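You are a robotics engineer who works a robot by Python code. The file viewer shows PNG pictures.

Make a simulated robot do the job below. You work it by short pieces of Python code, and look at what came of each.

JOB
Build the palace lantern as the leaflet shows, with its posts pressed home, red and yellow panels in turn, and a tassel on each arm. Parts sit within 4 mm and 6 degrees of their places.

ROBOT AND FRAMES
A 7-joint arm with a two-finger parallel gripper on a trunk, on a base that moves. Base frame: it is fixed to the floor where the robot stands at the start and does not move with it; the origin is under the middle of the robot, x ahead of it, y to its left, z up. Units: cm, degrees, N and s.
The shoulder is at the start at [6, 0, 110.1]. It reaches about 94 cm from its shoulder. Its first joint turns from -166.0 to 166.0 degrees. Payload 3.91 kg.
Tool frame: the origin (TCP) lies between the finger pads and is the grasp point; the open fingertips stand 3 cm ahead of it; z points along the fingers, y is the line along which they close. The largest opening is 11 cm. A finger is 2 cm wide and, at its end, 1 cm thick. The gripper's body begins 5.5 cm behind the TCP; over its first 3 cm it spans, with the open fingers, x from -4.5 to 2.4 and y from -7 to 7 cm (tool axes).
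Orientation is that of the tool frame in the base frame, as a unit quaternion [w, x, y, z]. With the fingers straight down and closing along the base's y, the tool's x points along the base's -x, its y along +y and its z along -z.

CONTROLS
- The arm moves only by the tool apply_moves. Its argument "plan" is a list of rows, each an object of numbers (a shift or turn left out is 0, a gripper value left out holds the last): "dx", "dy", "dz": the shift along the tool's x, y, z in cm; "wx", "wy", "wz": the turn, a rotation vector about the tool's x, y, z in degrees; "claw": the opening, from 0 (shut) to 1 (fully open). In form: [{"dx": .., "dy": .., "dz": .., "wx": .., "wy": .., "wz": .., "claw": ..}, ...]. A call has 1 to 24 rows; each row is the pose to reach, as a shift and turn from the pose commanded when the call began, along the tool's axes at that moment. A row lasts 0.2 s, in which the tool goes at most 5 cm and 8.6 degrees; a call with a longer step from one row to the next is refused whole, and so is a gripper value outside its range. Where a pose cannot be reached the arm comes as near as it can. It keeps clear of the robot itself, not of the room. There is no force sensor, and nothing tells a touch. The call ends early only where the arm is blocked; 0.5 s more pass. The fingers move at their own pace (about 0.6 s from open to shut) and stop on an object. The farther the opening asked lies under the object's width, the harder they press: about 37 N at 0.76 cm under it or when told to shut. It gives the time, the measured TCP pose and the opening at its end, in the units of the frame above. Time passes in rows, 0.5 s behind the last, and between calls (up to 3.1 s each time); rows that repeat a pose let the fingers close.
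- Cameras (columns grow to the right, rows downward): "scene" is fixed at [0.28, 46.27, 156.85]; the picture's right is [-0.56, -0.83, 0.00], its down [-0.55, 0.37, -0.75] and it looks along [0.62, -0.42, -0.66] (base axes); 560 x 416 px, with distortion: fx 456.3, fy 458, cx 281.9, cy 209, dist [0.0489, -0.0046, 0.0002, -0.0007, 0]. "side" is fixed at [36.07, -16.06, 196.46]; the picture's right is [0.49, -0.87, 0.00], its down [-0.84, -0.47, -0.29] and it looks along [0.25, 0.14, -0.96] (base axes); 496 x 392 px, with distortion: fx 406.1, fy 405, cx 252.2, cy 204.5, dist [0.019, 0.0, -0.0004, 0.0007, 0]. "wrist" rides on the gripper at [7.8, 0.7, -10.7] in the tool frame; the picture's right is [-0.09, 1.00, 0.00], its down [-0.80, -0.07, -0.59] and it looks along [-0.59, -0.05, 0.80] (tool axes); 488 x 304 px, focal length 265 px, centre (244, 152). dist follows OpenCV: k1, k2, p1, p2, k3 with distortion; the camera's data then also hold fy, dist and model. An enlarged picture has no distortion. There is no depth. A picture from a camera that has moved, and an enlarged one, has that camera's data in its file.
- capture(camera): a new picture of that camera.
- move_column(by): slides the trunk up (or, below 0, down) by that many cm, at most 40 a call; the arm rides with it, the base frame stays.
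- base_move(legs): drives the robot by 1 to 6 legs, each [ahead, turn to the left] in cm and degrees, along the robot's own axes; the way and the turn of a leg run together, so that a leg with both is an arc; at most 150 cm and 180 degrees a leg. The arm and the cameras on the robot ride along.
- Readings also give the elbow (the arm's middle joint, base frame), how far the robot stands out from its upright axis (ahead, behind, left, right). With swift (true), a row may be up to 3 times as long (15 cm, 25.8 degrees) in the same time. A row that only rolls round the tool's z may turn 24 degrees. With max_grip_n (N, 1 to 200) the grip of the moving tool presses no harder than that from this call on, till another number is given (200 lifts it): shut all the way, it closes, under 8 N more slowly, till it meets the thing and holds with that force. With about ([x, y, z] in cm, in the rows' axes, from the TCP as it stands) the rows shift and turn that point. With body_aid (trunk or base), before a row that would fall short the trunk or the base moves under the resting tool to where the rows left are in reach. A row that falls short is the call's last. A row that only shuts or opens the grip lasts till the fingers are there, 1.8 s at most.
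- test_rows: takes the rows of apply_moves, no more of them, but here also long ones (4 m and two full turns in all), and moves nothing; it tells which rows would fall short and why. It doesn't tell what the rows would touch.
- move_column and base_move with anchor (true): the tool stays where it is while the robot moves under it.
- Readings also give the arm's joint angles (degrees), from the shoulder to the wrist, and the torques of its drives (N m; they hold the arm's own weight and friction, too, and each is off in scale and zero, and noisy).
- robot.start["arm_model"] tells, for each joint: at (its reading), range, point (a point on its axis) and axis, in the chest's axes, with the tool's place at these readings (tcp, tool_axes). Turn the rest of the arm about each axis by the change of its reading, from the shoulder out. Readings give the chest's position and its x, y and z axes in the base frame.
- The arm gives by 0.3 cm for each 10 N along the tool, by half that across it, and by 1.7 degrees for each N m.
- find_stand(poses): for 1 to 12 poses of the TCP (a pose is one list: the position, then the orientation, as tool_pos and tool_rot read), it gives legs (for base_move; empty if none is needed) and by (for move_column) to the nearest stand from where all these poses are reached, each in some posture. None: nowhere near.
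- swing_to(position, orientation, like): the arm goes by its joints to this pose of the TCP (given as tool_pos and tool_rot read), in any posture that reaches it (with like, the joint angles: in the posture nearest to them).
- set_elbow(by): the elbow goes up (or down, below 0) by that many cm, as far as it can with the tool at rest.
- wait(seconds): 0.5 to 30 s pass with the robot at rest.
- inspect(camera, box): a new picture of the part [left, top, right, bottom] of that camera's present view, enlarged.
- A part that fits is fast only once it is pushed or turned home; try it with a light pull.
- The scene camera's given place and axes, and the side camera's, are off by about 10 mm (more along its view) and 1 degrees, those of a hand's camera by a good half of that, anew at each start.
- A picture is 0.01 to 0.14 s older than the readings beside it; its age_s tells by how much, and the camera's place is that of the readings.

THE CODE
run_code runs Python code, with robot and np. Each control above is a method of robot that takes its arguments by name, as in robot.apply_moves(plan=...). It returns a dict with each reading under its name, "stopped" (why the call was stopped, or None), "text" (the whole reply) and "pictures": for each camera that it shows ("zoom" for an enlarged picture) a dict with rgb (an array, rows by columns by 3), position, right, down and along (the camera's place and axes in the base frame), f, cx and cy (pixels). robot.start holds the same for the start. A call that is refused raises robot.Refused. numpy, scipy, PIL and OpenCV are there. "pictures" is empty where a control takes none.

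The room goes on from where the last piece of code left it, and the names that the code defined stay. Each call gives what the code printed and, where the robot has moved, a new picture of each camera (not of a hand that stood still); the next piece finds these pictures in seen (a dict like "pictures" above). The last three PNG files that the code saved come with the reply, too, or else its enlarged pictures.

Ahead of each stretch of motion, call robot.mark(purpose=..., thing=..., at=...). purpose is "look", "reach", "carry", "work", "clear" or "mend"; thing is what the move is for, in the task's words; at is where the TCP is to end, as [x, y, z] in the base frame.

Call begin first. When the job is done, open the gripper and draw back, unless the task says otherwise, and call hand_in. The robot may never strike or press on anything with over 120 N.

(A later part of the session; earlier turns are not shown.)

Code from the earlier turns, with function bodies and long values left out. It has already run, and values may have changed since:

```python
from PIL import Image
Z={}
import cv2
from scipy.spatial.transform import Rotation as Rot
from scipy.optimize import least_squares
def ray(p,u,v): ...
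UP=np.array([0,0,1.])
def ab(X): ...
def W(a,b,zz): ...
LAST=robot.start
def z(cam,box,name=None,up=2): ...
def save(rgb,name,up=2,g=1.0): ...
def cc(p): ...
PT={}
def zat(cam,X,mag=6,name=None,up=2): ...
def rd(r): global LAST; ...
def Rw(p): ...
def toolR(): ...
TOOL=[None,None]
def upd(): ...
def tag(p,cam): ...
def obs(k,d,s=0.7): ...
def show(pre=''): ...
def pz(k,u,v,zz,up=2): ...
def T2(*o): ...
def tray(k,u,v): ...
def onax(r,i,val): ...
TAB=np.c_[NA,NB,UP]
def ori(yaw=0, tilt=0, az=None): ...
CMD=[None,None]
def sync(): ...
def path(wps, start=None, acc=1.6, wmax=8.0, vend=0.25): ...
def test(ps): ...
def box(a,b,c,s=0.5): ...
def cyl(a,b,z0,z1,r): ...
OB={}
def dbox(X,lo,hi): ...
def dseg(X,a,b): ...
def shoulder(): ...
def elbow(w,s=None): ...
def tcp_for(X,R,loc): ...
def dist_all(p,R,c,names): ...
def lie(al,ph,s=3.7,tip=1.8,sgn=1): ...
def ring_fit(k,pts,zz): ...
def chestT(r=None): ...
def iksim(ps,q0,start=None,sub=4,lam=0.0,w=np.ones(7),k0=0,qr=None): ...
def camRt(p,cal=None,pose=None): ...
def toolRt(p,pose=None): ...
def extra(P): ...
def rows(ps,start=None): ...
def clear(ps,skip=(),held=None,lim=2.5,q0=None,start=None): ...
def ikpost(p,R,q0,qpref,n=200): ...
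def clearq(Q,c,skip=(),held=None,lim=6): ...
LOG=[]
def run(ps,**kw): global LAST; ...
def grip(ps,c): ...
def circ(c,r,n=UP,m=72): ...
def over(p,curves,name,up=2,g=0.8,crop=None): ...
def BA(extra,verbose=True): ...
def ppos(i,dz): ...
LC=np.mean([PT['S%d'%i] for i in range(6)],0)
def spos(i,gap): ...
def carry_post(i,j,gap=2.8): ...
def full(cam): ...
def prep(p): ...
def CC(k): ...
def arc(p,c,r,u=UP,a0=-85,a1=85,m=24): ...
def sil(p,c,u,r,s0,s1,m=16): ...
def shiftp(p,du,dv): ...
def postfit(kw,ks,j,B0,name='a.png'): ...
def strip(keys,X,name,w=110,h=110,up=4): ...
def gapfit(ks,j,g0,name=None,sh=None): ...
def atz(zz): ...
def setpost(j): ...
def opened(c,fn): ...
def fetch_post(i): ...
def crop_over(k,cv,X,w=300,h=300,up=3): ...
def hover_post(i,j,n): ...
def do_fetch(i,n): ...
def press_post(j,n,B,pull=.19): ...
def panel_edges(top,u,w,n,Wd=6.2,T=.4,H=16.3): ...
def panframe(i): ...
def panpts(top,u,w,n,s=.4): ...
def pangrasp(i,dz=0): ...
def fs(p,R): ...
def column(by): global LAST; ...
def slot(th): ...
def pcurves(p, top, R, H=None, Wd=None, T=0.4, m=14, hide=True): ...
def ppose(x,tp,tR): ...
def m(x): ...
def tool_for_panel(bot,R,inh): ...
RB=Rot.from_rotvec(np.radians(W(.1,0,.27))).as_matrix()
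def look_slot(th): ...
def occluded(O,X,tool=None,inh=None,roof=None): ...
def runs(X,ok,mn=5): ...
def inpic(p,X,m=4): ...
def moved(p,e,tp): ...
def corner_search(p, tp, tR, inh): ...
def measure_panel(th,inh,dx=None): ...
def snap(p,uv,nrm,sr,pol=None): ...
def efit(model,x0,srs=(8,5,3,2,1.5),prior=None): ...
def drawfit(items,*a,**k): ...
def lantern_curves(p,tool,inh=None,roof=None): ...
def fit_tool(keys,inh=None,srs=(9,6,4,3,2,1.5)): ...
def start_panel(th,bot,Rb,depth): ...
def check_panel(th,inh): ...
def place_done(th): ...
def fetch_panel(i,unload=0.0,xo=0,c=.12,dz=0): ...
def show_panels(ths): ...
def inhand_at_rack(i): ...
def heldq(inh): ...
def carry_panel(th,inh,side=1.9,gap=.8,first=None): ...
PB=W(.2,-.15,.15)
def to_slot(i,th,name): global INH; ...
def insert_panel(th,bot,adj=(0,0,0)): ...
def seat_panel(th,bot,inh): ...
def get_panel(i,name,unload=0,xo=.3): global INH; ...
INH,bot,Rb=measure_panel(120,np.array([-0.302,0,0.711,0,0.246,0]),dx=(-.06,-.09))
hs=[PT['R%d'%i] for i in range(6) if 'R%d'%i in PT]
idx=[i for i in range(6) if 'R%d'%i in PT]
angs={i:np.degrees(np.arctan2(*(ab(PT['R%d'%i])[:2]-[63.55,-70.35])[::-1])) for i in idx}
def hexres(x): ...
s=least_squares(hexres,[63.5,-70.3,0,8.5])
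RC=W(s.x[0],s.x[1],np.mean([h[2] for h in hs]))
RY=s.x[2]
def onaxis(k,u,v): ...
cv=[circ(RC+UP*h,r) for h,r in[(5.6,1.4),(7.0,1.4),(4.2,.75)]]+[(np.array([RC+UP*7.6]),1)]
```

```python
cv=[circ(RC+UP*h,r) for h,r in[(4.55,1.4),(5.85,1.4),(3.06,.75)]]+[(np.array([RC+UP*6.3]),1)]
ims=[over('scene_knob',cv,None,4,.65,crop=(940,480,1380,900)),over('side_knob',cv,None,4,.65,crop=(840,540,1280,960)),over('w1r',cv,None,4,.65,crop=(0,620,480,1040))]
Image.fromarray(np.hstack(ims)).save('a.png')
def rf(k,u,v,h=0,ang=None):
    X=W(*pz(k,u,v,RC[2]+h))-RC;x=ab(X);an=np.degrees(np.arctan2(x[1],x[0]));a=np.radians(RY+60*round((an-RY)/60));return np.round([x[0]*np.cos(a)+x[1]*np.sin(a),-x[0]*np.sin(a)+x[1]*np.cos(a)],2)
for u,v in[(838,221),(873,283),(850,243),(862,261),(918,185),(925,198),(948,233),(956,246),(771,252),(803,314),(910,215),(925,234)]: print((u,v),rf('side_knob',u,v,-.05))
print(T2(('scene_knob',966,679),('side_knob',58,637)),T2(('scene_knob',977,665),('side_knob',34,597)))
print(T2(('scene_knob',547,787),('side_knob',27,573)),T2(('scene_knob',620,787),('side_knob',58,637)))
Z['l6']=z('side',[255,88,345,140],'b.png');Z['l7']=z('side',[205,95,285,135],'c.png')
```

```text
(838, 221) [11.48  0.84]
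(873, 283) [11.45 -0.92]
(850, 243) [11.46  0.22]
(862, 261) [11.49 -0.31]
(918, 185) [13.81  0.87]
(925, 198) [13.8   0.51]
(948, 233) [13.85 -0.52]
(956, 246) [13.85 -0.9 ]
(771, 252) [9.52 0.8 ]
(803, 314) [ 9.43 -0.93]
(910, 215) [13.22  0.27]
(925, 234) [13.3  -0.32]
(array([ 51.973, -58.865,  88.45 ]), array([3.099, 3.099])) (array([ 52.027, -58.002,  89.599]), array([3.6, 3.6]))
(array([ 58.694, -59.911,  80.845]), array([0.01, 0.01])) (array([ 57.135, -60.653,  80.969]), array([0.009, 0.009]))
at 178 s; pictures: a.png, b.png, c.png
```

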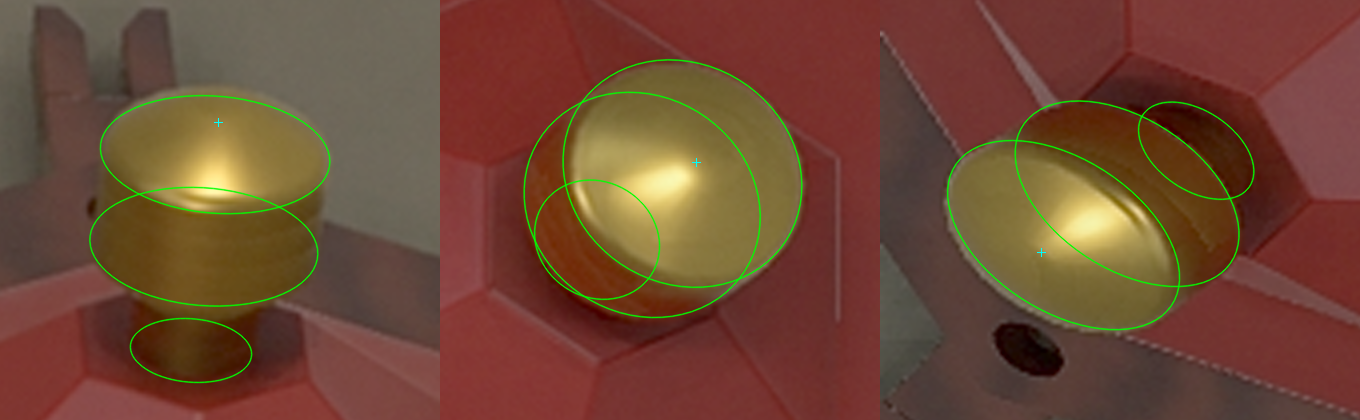

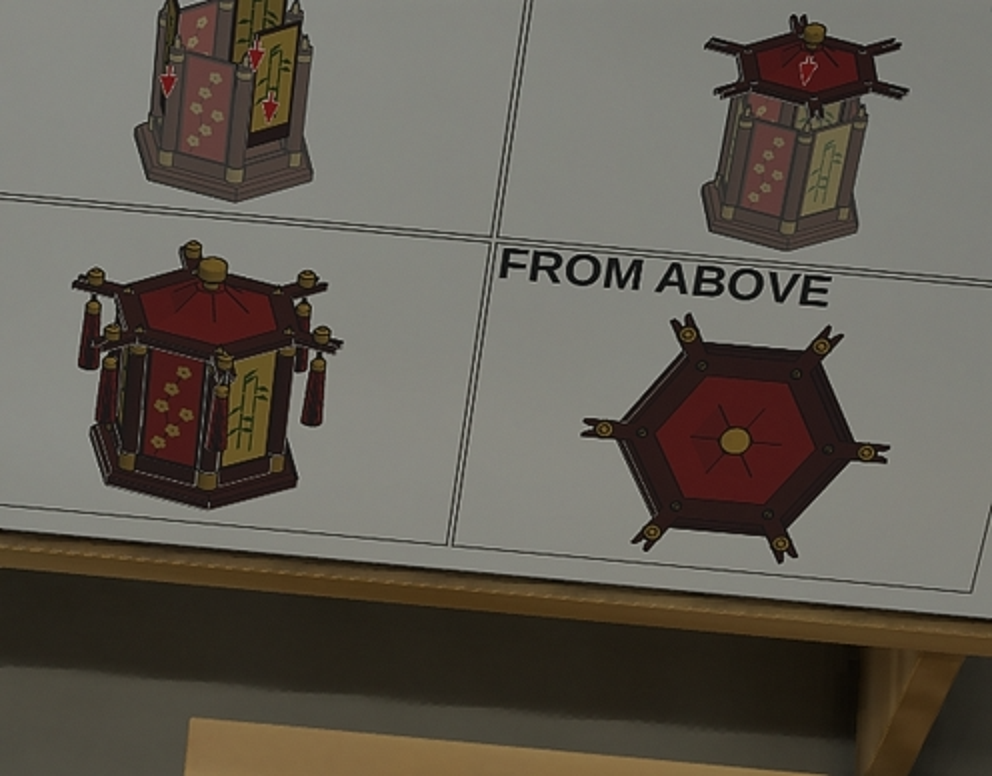

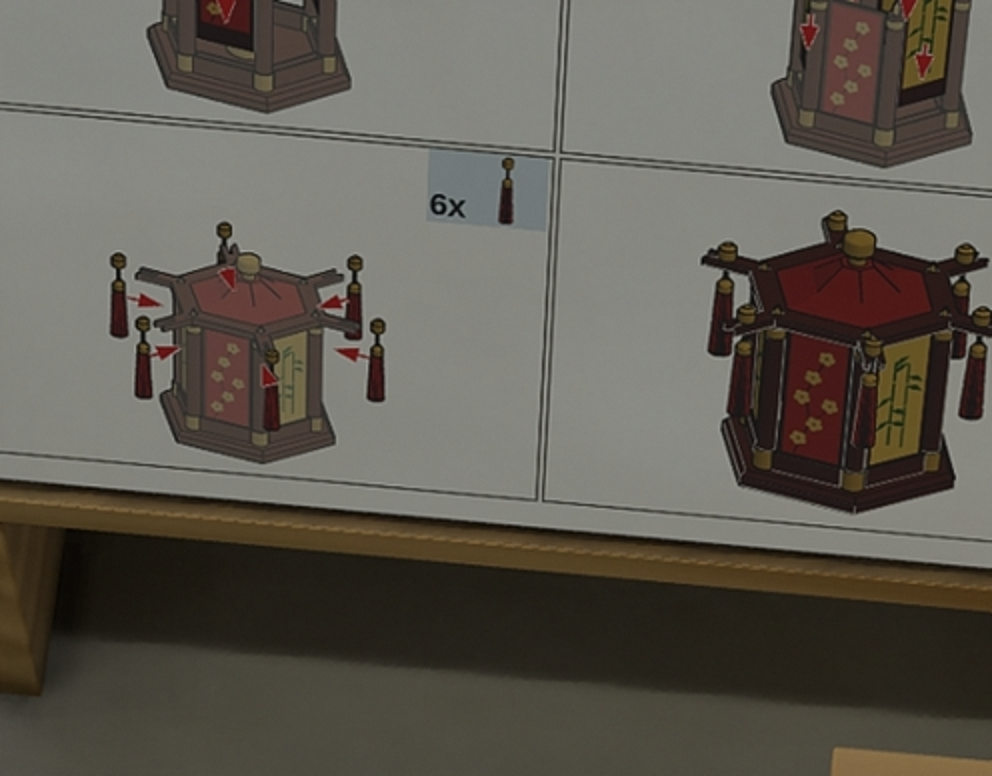

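```python
print('PB',ab(PB),'RB',np.degrees(Rot.from_matrix(RB).as_rotvec()))
for k in['rack','stand','leaflet','T5','wall']: print(k,OB[k].min(0).round(1),OB[k].max(0).round(1))
SY=np.mean([(np.degrees(np.arctan2(*ab(PT['S%d'%j]-LC)[1::-1]))-a+180)%360-180 for j,a in enumerate([-30,-90,-150,150,90,30])]);print('socket yaw offset',SY)
gR=RC+UP*6.4;Rr=RB@ori(RY)
st=[CMD[0].copy(),CMD[1].copy()]
def fn(): return path([dict(p=st[0]+UP*6.3,r=1.5,v=3),dict(p=W(66,-4,106.5),r=10,v=4.9),dict(p=W(61,-50,102),c=.43,r=12,v=4.9),dict(p=gR+UP*7.5+W(-.3,1,0),R=Rr,r=4,v=4.9),dict(p=gR+UP*3.6+W(.1,-.1,0),r=1,v=3),dict(p=gR+W(.1,-.1,.1),v=1.8)],acc=1.4)
ps=opened(.12,fn);Q=clear(ps,lim=3)
for (p,R,c),q in zip(ps,Q): print(ab(p).round(1),round(c,2),q.round(0))
```

```text
PB [ 0.2  -0.15  0.15] RB [0.092 0.04  0.27 ]
rack [ 73.8 -55.7  80. ] [ 75.4 -30.7  93. ]
stand [ 80.6 -51.6  80. ] [98.  -8.9 91. ]
leaflet [ 81.1 -51.4  91.3] [ 96.3  -9.1 117.4]
T5 [ 70.7 -54.5  82. ] [ 72.3 -52.9  94.4]
wall [101.5 -80.   80. ] [102.  40. 150.]
socket yaw offset -0.32464266199790376
27 rows, reach 44.2..67.4 {('L4', 'fing'): (2.65, 0), ('L3', 'fing'): (1.74, 0), ('slot120', 'fing'): (0.5, 1), ('L2', 'fing'): (2.69, 5), ('roof', 'fing'): (0.7, 26)}
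  q end [ 63.  61.  19.  59. -18.  63. -45.] min [ -6.   9.  19.  59. -30.  55. -57.] max [ 67.  61.  49. 118.  -8.  75.  18.] maxstep [ 8.  7.  3. 10.  4.  4.  9.] elbow [ 42. -46. 121.]
[78.2 13.4 99.4] 0.12 [ -6.  45.  41.  77. -30.  68.  18.]
[ 78.2  13.4 100.2] 0.12 [ -5.  45.  41.  77. -30.  69.  18.]
[ 78.2  13.4 102.2] 0.12 [ -5.  44.  42.  75. -29.  71.  17.]
[ 78.1  13.3 105. ] 0.12 [ -5.  42.  42.  73. -28.  75.  16.]
[ 76.3  10.6 105.8] 0.12 [ -1.  38.  44.  80. -26.  73.  15.]
[ 73.5   6.7 106. ] 0.12 [  6.  32.  45.  90. -24.  68.  13.]
[ 70.8   2.8 106.2] 0.12 [ 13.  26.  47.  98. -20.  65.   9.]
[ 68.5  -1.4 106.2] 0.13 [ 21.  20.  49. 106. -17.  62.   3.]
[ 66.7  -5.8 106.1] 0.14 [ 29.  15.  49. 111. -13.  59.  -5.]
[ 65.5 -10.4 105.8] 0.16 [ 36.  11.  49. 115. -10.  58. -13.]
[ 64.8 -15.1 105.4] 0.19 [ 42.  10.  47. 117.  -8.  56. -22.]
[ 64.3 -19.8 105. ] 0.23 [ 47.   9.  45. 118.  -8.  55. -29.]
[ 63.8 -24.5 104.5] 0.26 [ 51.  10.  43. 118.  -8.  55. -36.]
[ 63.3 -29.2 104. ] 0.29 [ 55.  12.  40. 117.  -9.  55. -41.]
[ 62.7 -33.9 103.6] 0.32 [ 59.  14.  38. 114. -10.  55. -47.]
[ 62.2 -38.7 103.1] 0.35 [ 62.  17.  36. 111. -12.  55. -51.]
[ 61.8 -43.4 102.6] 0.38 [ 65.  21.  34. 107. -14.  56. -55.]
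[ 61.6 -48.1 101.7] 0.41 [ 66.  25.  32. 102. -15.  57. -57.]
[ 61.6 -52.7 100.7] 0.42 [ 67.  30.  29.  96. -17.  59. -56.]
[ 61.8 -57.3  99.3] 0.43 [ 66.  36.  27.  88. -17.  60. -54.]
[ 62.3 -61.8  97.7] 0.43 [ 65.  42.  24.  80. -18.  62. -51.]
[ 62.8 -66.2  96.1] 0.43 [ 64.  48.  22.  69. -17.  66. -47.]
[ 63.2 -69.3  94.3] 0.43 [ 64.  54.  20.  61. -17.  68. -45.]
[ 63.5 -70.2  91.7] 0.43 [ 63.  57.  19.  59. -18.  67. -45.]
[ 63.5 -70.4  89.8] 0.43 [ 63.  59.  19.  59. -18.  65. -45.]
[ 63.5 -70.4  88.2] 0.43 [ 63.  60.  19.  59. -18.  64. -45.]
[ 63.5 -70.4  87.5] 0.43 [ 63.  61.  19.  59. -18.  63. -45.]
at 178 s; pictures: none, as the robot has not moved
```

```python
def fn(): return path([dict(p=st[0]+UP*6.3,r=1.5,v=3.4),dict(p=W(66,-4,106.5),r=10,v=4.95),dict(p=W(61.5,-48,102),c=.43,r=12,v=4.95),dict(p=gR+UP*7.5+W(-.3,2,0),R=Rr,r=3,v=4.95),dict(p=gR+UP*4.2+W(.1,-.1,0),v=3.4)],acc=1.7)
ps=opened(.12,fn);Q=clear(ps,lim=2.5);assert len(ps)<=24
robot.mark(purpose='reach',thing='roof',at=gR.tolist())
run(ps)
Z['wr']=z('wrist',[110,0,390,174]);Z['wrf']=z('wrist',[0,0,488,304])
def roofcurves(C,R):
    # C: centre of the plate top, R: roof axes (x to a hole, z up)
    out=[]
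    for k in range(6):
        A=R@Rot.from_euler('z',60*k,degrees=True).as_matrix();B=R@Rot.from_euler('z',60*k+60,degrees=True).as_matrix()
        out.append(circ(C+A[:,0]*8.5,.5,R[:,2],25))
        out.append(np.linspace(C+A[:,0]*7.3,C+B[:,0]*7.3,14)[1:-1])
        out.append(C+np.array([(9.5,.9,0),(13.82,.9,0),(13.82,.52,0),(13.25,.29,0),(11.47,.29,0),(11.47,-.29,0),(13.25,-.29,0),(13.82,-.52,0),(13.82,-.9,0),(9.5,-.9,0)])@A.T)
    return out
RR=TAB@Rot.from_euler('z',RY,degrees=True).as_matrix()
over('wr',roofcurves(RC,RR)+[circ(RC+UP*h,1.4) for h in(4.55,5.85)],'a.png',2,.65)
show_panels([300,60,180,0,240,120])
```

```text
24 rows, reach 44.2..67.6 {('L3', 'fing'): (1.74, 0), ('slot120', 'fing'): (0.5, 1), ('L2', 'fing'): (2.31, 5), ('roof', 'fing'): (1.77, 23)}
  q end [ 63.  58.  20.  58. -18.  67. -45.] min [ -6.  10.  20.  58. -30.  54. -55.] max [ 66.  58.  49. 118.  -8.  75.  18.] maxstep [ 8.  6.  3. 11.  4.  4.  9.] elbow [ 41. -45. 122.]
t 183.3 tcp [ 63.17 -70.29  91.53] (rd [ 63.14 -70.46  91.51] ) open 4.8 err [-0.37  0.13 -0.1 ] rot [ 0.04 -0.18  0.01] 
   q [64.3, 57.2, 20.8, 59.0, -18.7, 66.8, -44.9] tq [-0.83, -25.86, 0.94, -7.77, -0.03, 0.05, 0.12] chest z 105.07
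at 183 s; pictures: scene, wrist, side, a.png, b.png, c.png
```

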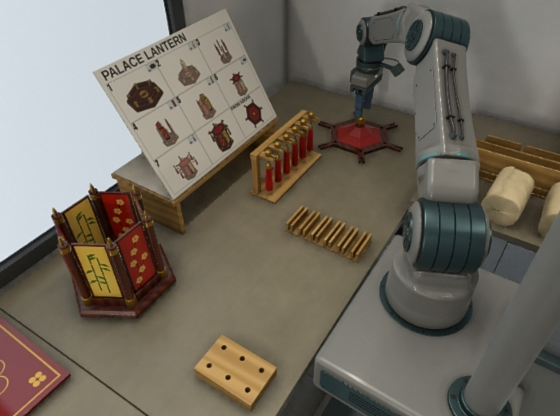

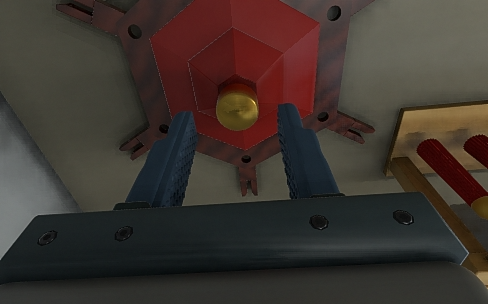

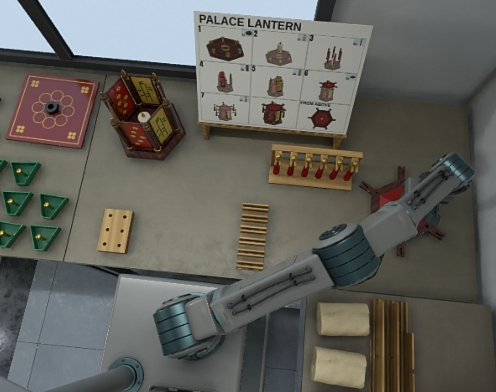

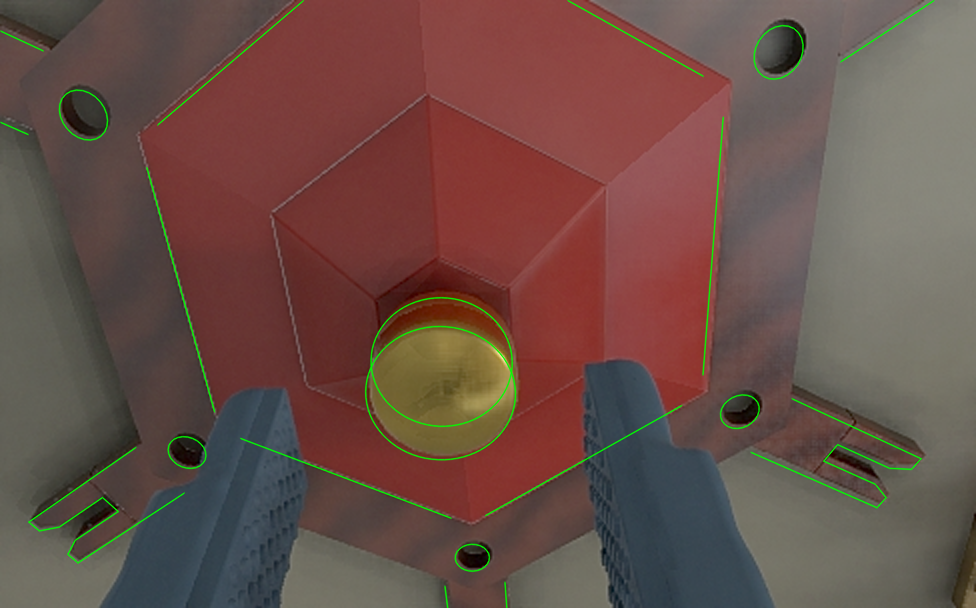

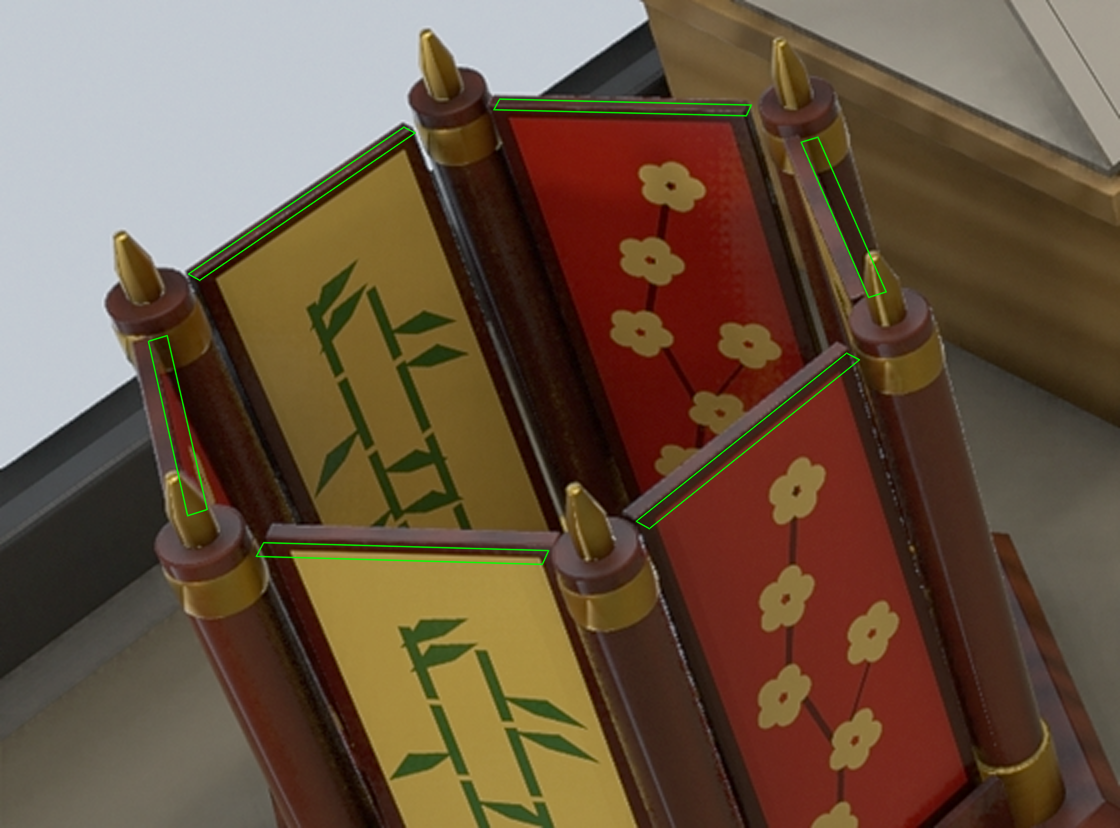

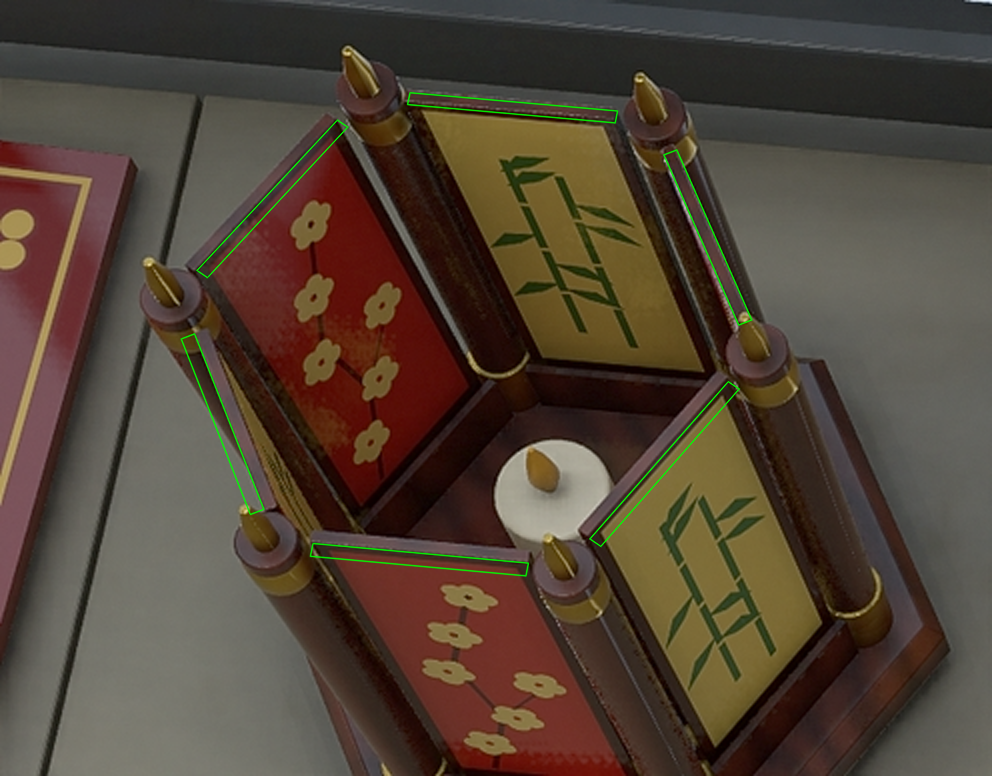

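```python
tips={5:((122,236),(348,51)),0:((427,34),(641,78)),1:((779,42),(745,318)),2:((874,256),(549,539)),3:((573,488),(245,510)),4:((173,476),(149,262))}
PIN={}
for j,(s_,d_) in tips.items():
    X,e=T2(('Ls',*s_),('Ld',*d_));PIN[j]=X;print(j,X.round(2),(X-ab(PT['S%d'%j])).round(2),e)
print(np.mean(list(PIN.values()),0),ab(LC))
d=gR+W(-.05,0,0)-TOOL[0];print(ab(d))
ps=grip(path([dict(p=CMD[0]+d*[.8,.8,.3],r=1,v=2),dict(p=CMD[0]+d,v=1.8,c=.34)],acc=1.2),0.)
robot.mark(purpose='reach',thing='roof',at=gR.tolist())
run(ps)
Z['wr1']=z('wrist',[60,0,440,237]);Z['sr1']=zat('scene',RC+UP*4,6)
over('wr1',roofcurves(RC,RR)+[circ(RC+UP*h,1.4) for h in(4.55,5.85)],'a.png',2,.65);over('sr1',roofcurves(RC,RR),'b.png',2,.65)
```

```text
5 [ 89.5   11.5  100.83] [-0.02 -0.05 16.27] [0.023 0.023]
0 [ 89.44   3.   100.81] [-0.03 -0.06 16.24] [0.013 0.013]
1 [ 82.04  -1.17 100.83] [-0.06 -0.02 16.26] [0.015 0.015]
2 [ 74.69   3.13 100.84] [-0.07 -0.01 16.28] [0.002 0.002]
3 [ 74.79  11.65 100.84] [-0.02  0.02 16.27] [0.018 0.018]
4 [ 82.19  15.82 100.84] [ 0.   -0.02 16.29] [0.006 0.006]
[ 82.108   7.32  100.833] [82.14   7.343 84.564]
[ 0.22  -0.03  -4.105]
t 185.0 tcp [ 63.45 -70.3   87.26] (rd [ 63.3  -70.39  87.27] ) open 2.69 err [-0.31  0.15 -0.26] rot [-0.1  -0.17 -0.08] 
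   q [63.8, 60.1, 19.8, 60.4, -19.2, 62.3, -44.3] tq [-0.23, -25.58, 1.44, -7.79, 0.17, -0.04, -0.01] chest z 105.07
at 185 s; pictures: scene, wrist, side, a.png, b.png
```

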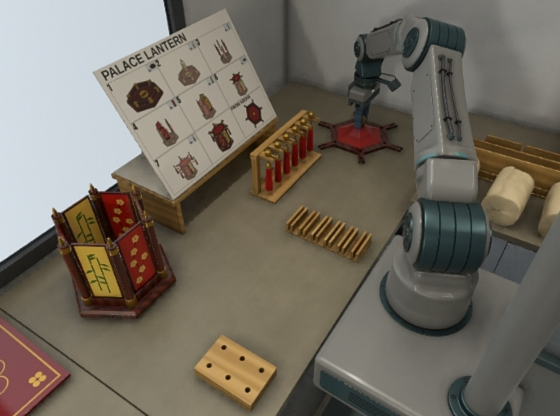

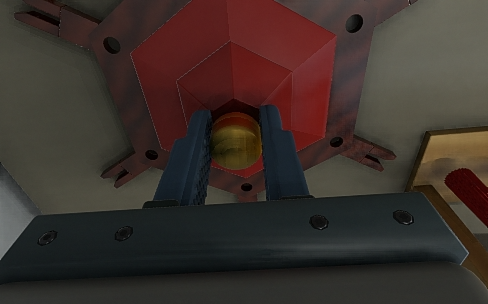

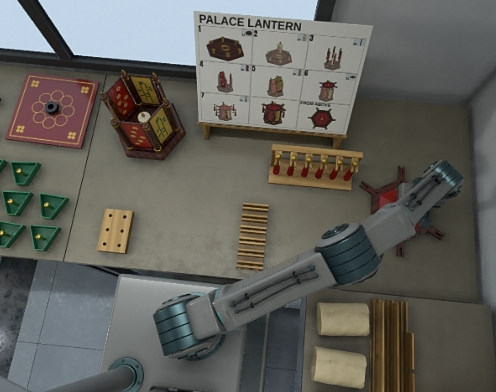

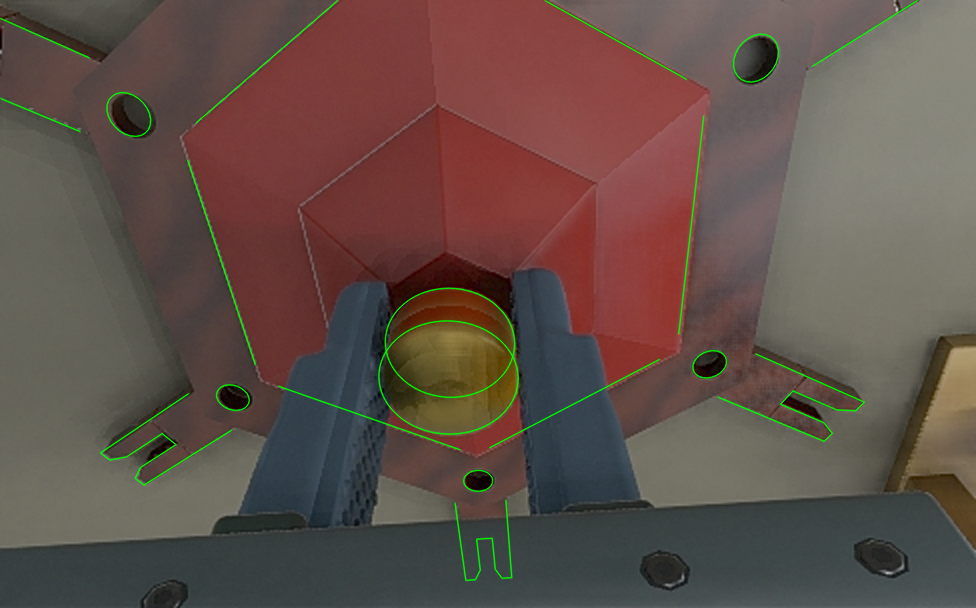

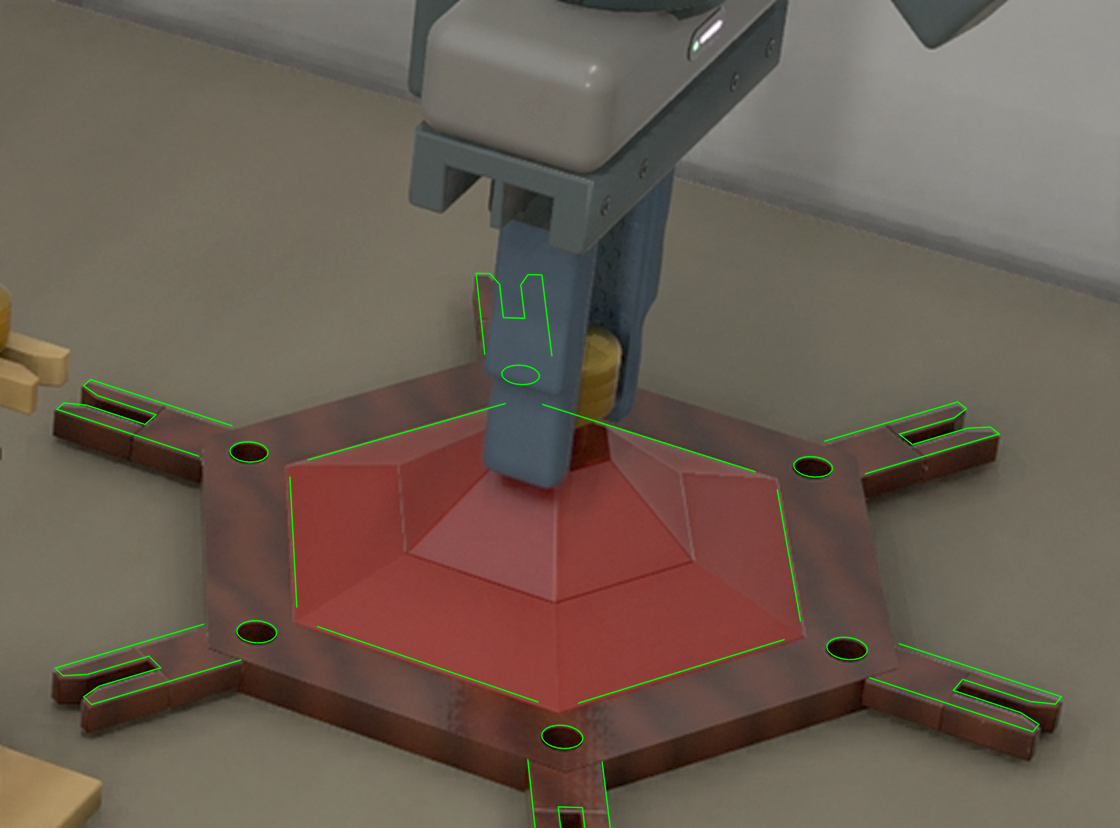

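```python
ROOFH=(TOOL[1].T@(RC-TOOL[0]),TOOL[1].T@RR);print(ROOFH[0].round(2))
ZTOP=99.03+.9
robot.mark(purpose='carry',thing='roof',at=(np.r_[LC[:2],ZTOP+ROOFH[0][2]]).tolist())
column(9)
Z['wr2']=z('wrist',[60,0,440,237]);C=TOOL[0]+TOOL[1]@ROOFH[0];Z['sr2']=zat('scene',C+UP*2,6)
over('wr2',roofcurves(C,TOOL[1]@ROOFH[1]),'a.png',2,.65);over('sr2',roofcurves(C,TOOL[1]@ROOFH[1]),'b.png',2,.65);print(LAST['opening'],LAST['joint torques'])
```

```text
[ 0.03 -0.02  6.24]
column None chest z 113.95 tcp [ 63.32 -70.34  96.26] moved [-0.14 -0.03  9.  ] err [-0.44  0.12 -0.26] [64.1, 60.4, 20.4, 60.0, -19.7, 62.6, -44.2]
0.0 [-0.36, -26.67, 1.31, -7.72, 0.13, 0.17, 0.06]
at 187 s; pictures: scene, wrist, side, a.png, b.png
```

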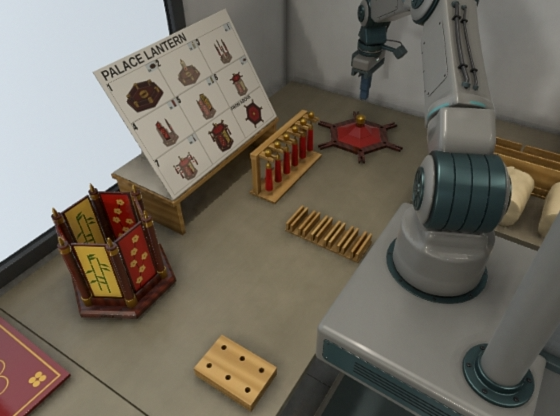

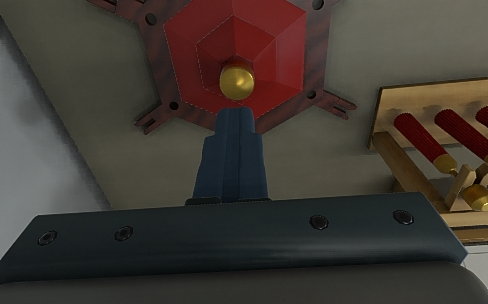

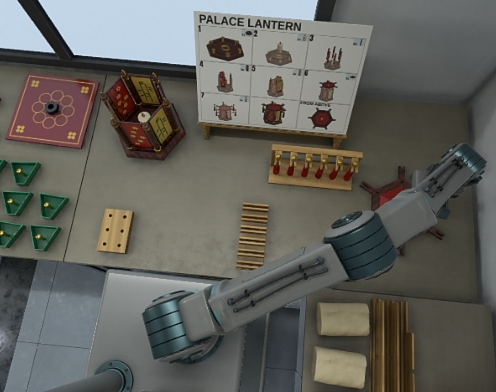

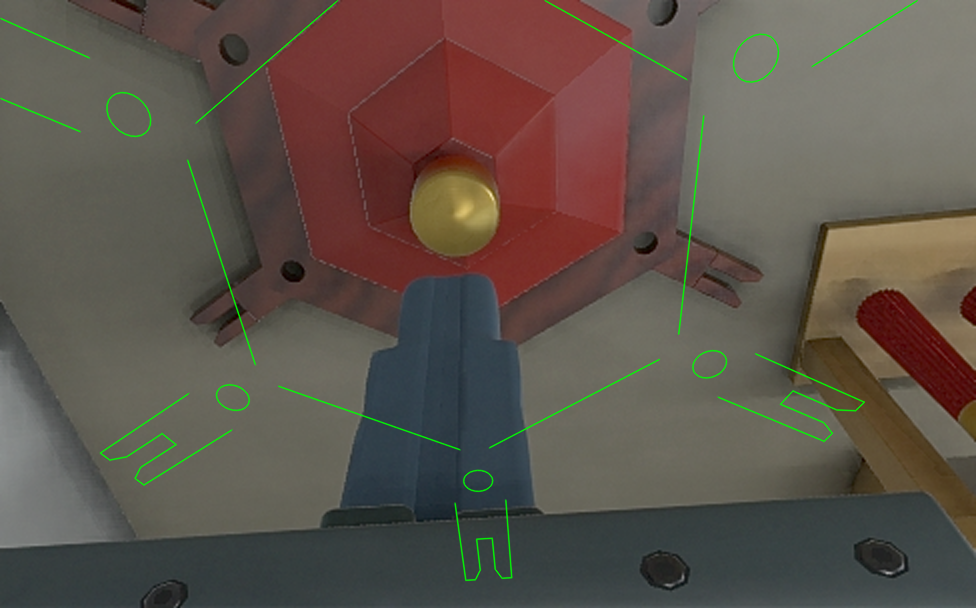

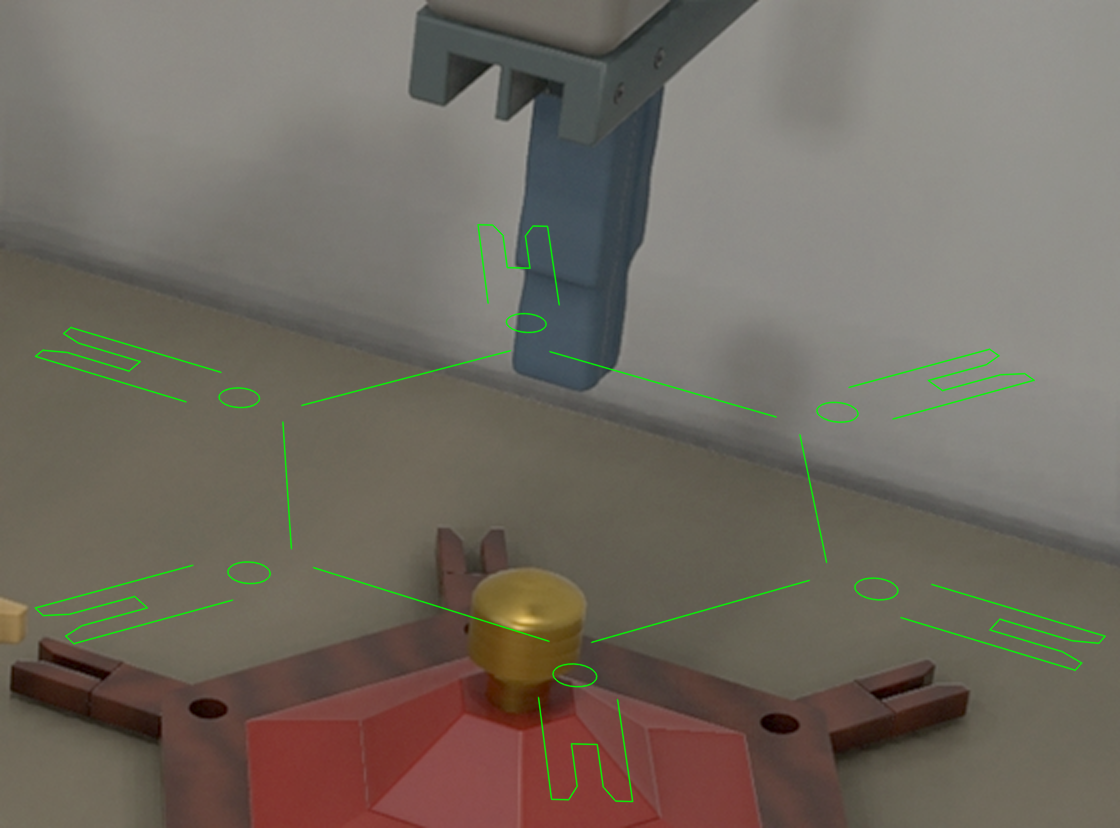

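```python
print(LAST['text']);print(LOG[-1][4]['text'])
Z['sr3']=zat('scene',RC+UP*4,6);Z['wr3']=z('wrist',[110,0,370,162])
over('sr3',roofcurves(RC,RR),'a.png',2,.65);over('wr3',roofcurves(RC,RR),'b.png',2,.65)
Z['sk']=zat('scene',RC+UP*5,14);save(Z['sk']['rgb'],'c.png',2,.6)
```

```text
time_s: 186.7
tool_pos: [86.0, -39.08, 96.29]
tool_rot: [0.001, -0.195, 0.981, 0.001]
opening: 0.0
joint angles: [64.1, 60.4, 20.4, 60.0, -19.7, 62.6, -44.2]
joint torques: [-0.36, -26.67, 1.31, -7.72, 0.13, 0.17, 0.06]
elbow: [56.5, -25.82, 129.53]
trunk travel left (down, up): [-58.6, 2.4]
robot x, y, heading: [23.6, -6.09, 22.5]
stands out: [50.6, 25.2, 25.8, 60.1]
chest position: [23.64, -6.25, 113.95]
chest axes: [[0.9231, 0.3845, -0.0001], [-0.3845, 0.9231, 0.0001], [0.0001, -0.0001, 1.0]]
time_s: 185.0
tool_pos: [86.19, -39.16, 87.27]
tool_rot: [0.002, -0.195, 0.981, 0.0]
opening: 2.69
joint angles: [63.8, 60.1, 19.8, 60.4, -19.2, 62.3, -44.3]
joint torques: [-0.23, -25.58, 1.44, -7.79, 0.17, -0.04, -0.01]
elbow: [55.92, -25.74, 121.15]
joints allow a turn about the tool's z of: [250.0, -140.0]
trunk travel left (down, up): [-49.6, 11.4]
robot x, y, heading: [23.6, -6.09, 22.5]
stands out: [50.6, 25.2, 25.8, 60.0]
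chest position: [23.7, -6.26, 105.07]
chest axes: [[0.9231, 0.3845, 0.0], [-0.3845, 0.9231, 0.0001], [0.0001, -0.0001, 1.0]]
at 187 s; pictures: a.png, b.png, c.png
```

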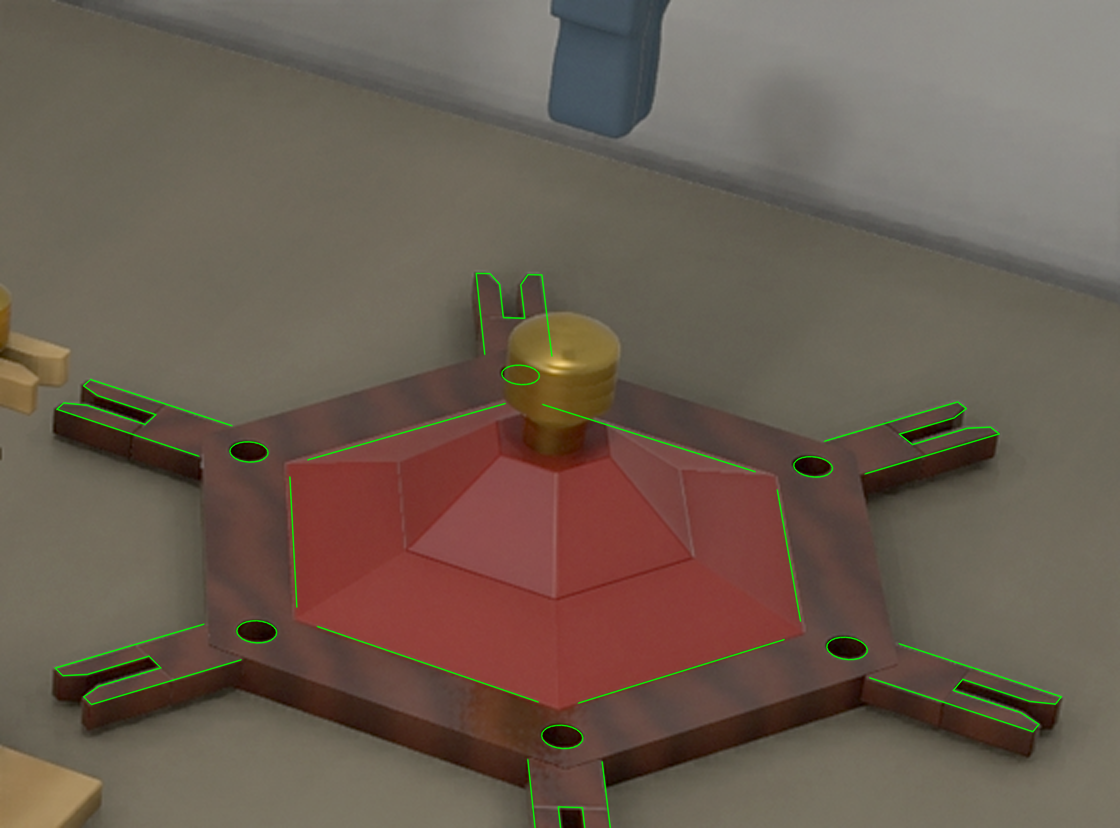

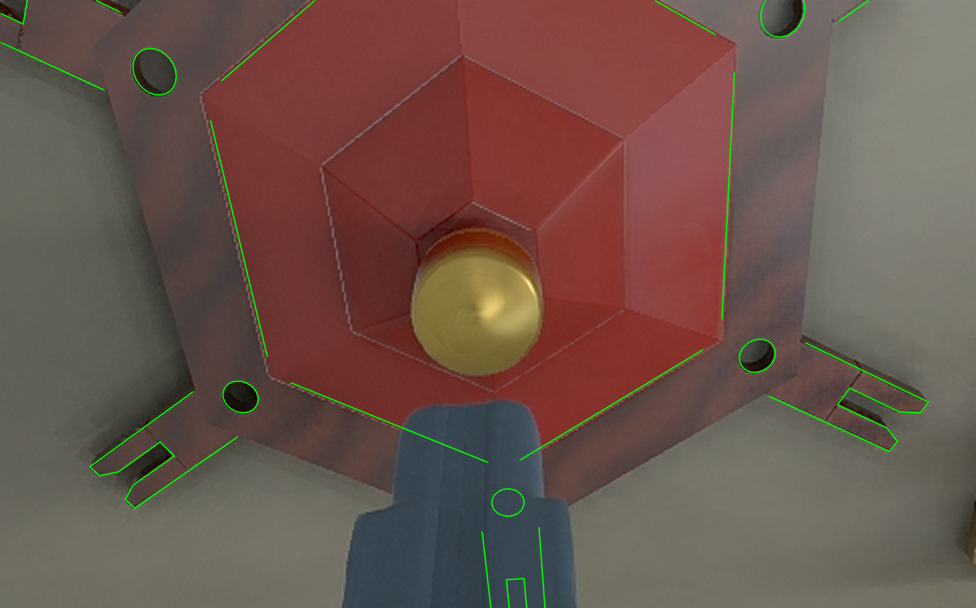

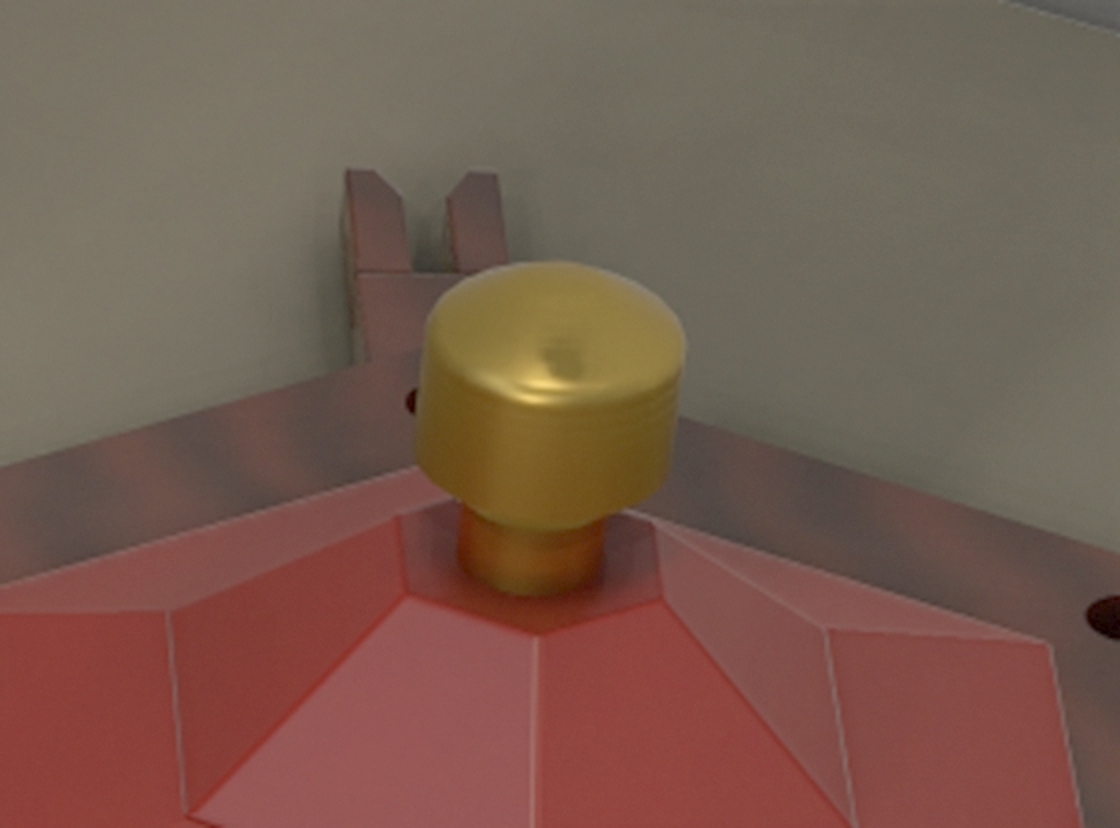

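```python
def gray(k): return cv2.GaussianBlur(cv2.cvtColor(Z[k]['rgb'],cv2.COLOR_RGB2GRAY).astype('f4'),(0,0),.8)
A,B=gray('sr1'),gray('sr3')
for n,(x0,y0,x1,y1) in dict(rack=(0,140,45,215),rackbase=(0,365,60,414),forkL1=(22,185,140,245),forkL2=(20,300,150,372),forkR1=(390,195,505,255),forkR2=(400,310,540,385),front=(240,345,330,414),red=(190,255,360,320)).items():
    M=np.eye(2,3,dtype='f4');cc_,M=cv2.findTransformECC(A[y0:y1,x0:x1],B[y0:y1,x0:x1],M,cv2.MOTION_TRANSLATION);print(n,M[:,2].round(2),round(cc_,3))
D=np.clip(128+4*(B-A),0,255).astype('u1');save(np.dstack([D]*3),'a.png',2)
for L in LOG[:12]: r=L[4];print(r['time_s'],ab(L[2]).round(1),r['opening'],r['chest position'][2],r['joint torques'])
```

```text
rack [-0.17 -0.21] 0.986
rackbase [-0.02 -0.14] 0.997
forkL1 [-0.19 -1.32] 0.986
forkL2 [ 0.29 -1.51] 0.981
forkR1 [-0.48 -1.75] 0.99
forkR2 [-0.21 -1.93] 0.998
front [-0.25 -1.77] 0.96
red [ 0.11 -1.82] 0.977
24.0 [ 86.  -59.2  83.9] 3.43 110.18 [-0.65, -28.1, -0.11, -8.67, 0.1, -0.24, 0.08]
25.4 [ 85.1 -59.1  87.4] 3.43 110.19 [-0.89, -28.61, -0.38, -8.89, 0.15, -0.3, 0.08]
30.3 [57.3 -5.7 84. ] 3.43 110.02 [-0.46, -14.59, -0.76, -3.7, 0.14, 0.22, 0.01]
32.7 [59.4 -5.1 83.2] 3.43 109.92 [-0.53, -20.02, -1.46, -4.06, 0.02, 0.82, 0.04]
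36.2 [80.8  6.8 90.3] 3.43 109.92 [-0.03, -19.68, -1.04, -5.52, -0.1, -0.9, 0.1]
37.5 [80.7  6.8 87.9] 3.43 109.94 [-1.18, -17.61, -1.62, -3.95, 0.08, -0.36, 0.07]
40.9 [ 53.3   9.7 102.6] 3.02 109.92 [-0.46, -11.28, -0.97, -7.06, 0.17, 0.05, 0.06]
42.6 [53.4  9.8 96.2] 1.7 109.92 [-0.41, -13.79, -1.55, -5.84, 0.09, 0.09, 0.07]
45.8 [ 89.6   3.2 100.9] 1.7 110.16 [-0.36, -25.47, -1.68, -8.76, 0.06, 0.13, 0.02]
47.2 [89.4  3.1 98.4] 1.7 110.16 [-0.04, -22.51, -2.01, -6.01, -0.03, -0.05, 0.04]
47.8 [89.4  3.1 98.4] 1.7 110.13 [0.65, -13.26, -2.17, -2.17, -0.46, 0.26, 0.04]
48.8 [89.5  2.9 98.9] 1.7 110.13 [0.18, -25.6, -2.42, -7.93, -0.21, 0.22, 0.06]
at 187 s; pictures: a.png
```

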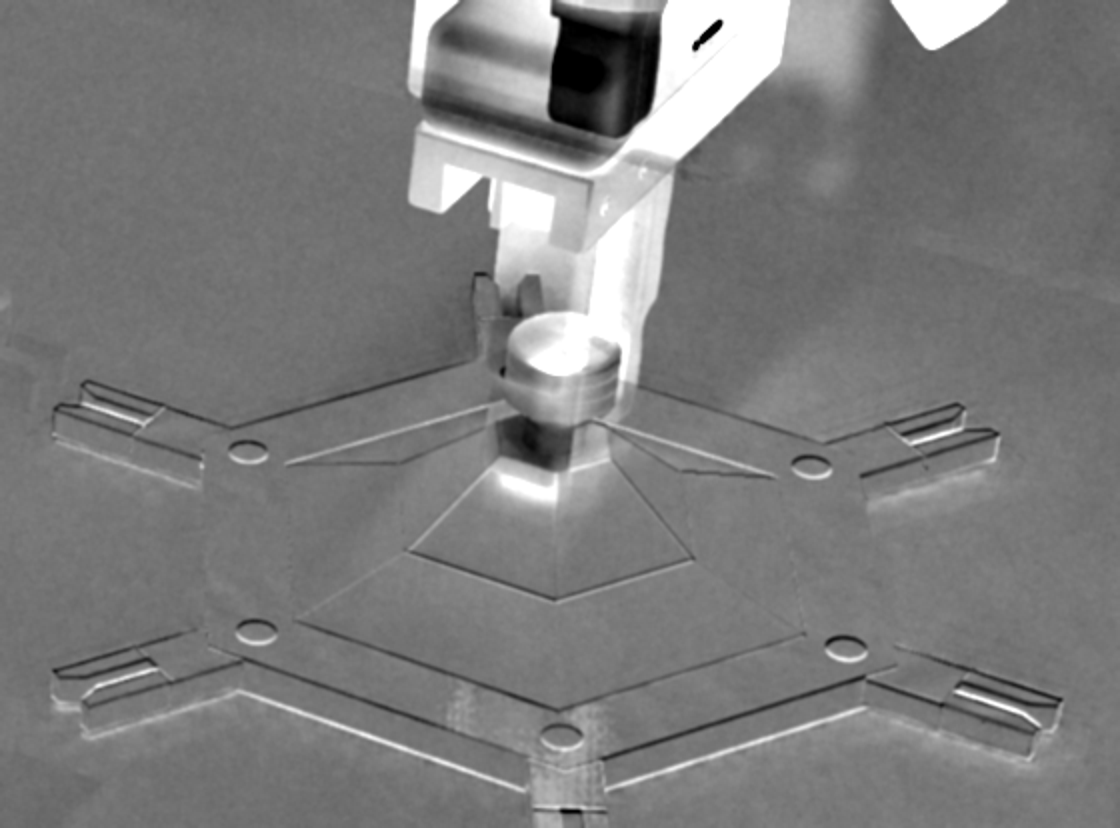

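```python
def warp_to(k,k2):
    p,q=Z[k],Z[k2]
    Kp=np.array([[p['f'],0,p['cx']-.5],[0,p['f'],p['cy']-.5],[0,0,1]]);Kq=np.array([[q['f'],0,q['cx']-.5],[0,q['f'],q['cy']-.5],[0,0,1]])
    Rp=np.array([p['right'],p['down'],p['along']]);Rq=np.array([q['right'],q['down'],q['along']])
    H=Kq@Rq@np.linalg.inv(Rp)@np.linalg.inv(Kp);h,w=q['rgb'].shape[:2]
    return cv2.warpPerspective(gray(k),H,(w,h),flags=cv2.INTER_CUBIC)
A0=warp_to('scene_knob','sr3')
for nm,Bk in(('gripped',A),('now',B)):
  print(nm)
  for n,(x0,y0,x1,y1) in dict(rack=(0,140,45,215),rackbase=(0,365,60,410),forkL1=(22,185,140,245),forkL2=(20,300,150,372),forkR1=(390,195,505,255),forkR2=(400,310,540,385),front=(240,345,330,410),red=(190,255,360,320)).items():
    M=np.eye(2,3,dtype='f4');cc_,M=cv2.findTransformECC(A0[y0:y1,x0:x1],Bk[y0:y1,x0:x1],M,cv2.MOTION_TRANSLATION);print('  ',n,M[:,2].round(2),round(cc_,3))
Z['fz']=zat('scene',TOOL[0],10);save(Z['fz']['rgb'],'a.png',2,.6)
save(Z['wr']['rgb'][150:304,80:400],'b.png',4,.6);save(Z['wr1']['rgb'][110:280,130:340],'c.png',6,.6)
```

```text
gripped
   rack [-0.35  0.09] 0.968
   rackbase [0.2  0.17] 0.991
   forkL1 [-0.61  0.42] 0.988
   forkL2 [-0.64  0.4 ] 0.989
   forkR1 [-0.21  0.64] 0.991
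   forkR2 [-0.06  0.65] 0.996
   front [0.23 0.6 ] 0.957
   red [-0.76  1.12] 0.934
now
   rack [-0.61 -0.21] 0.99
   rackbase [0.16 0.04] 0.994
   forkL1 [-0.84 -0.93] 0.999
   forkL2 [-0.41 -1.12] 0.99
   forkR1 [-0.67 -1.12] 0.995
   forkR2 [-0.3 -1.3] 0.991
   front [-0.17 -1.19] 0.989
   red [-0.65 -0.81] 0.974
at 187 s; pictures: a.png, b.png, c.png
```

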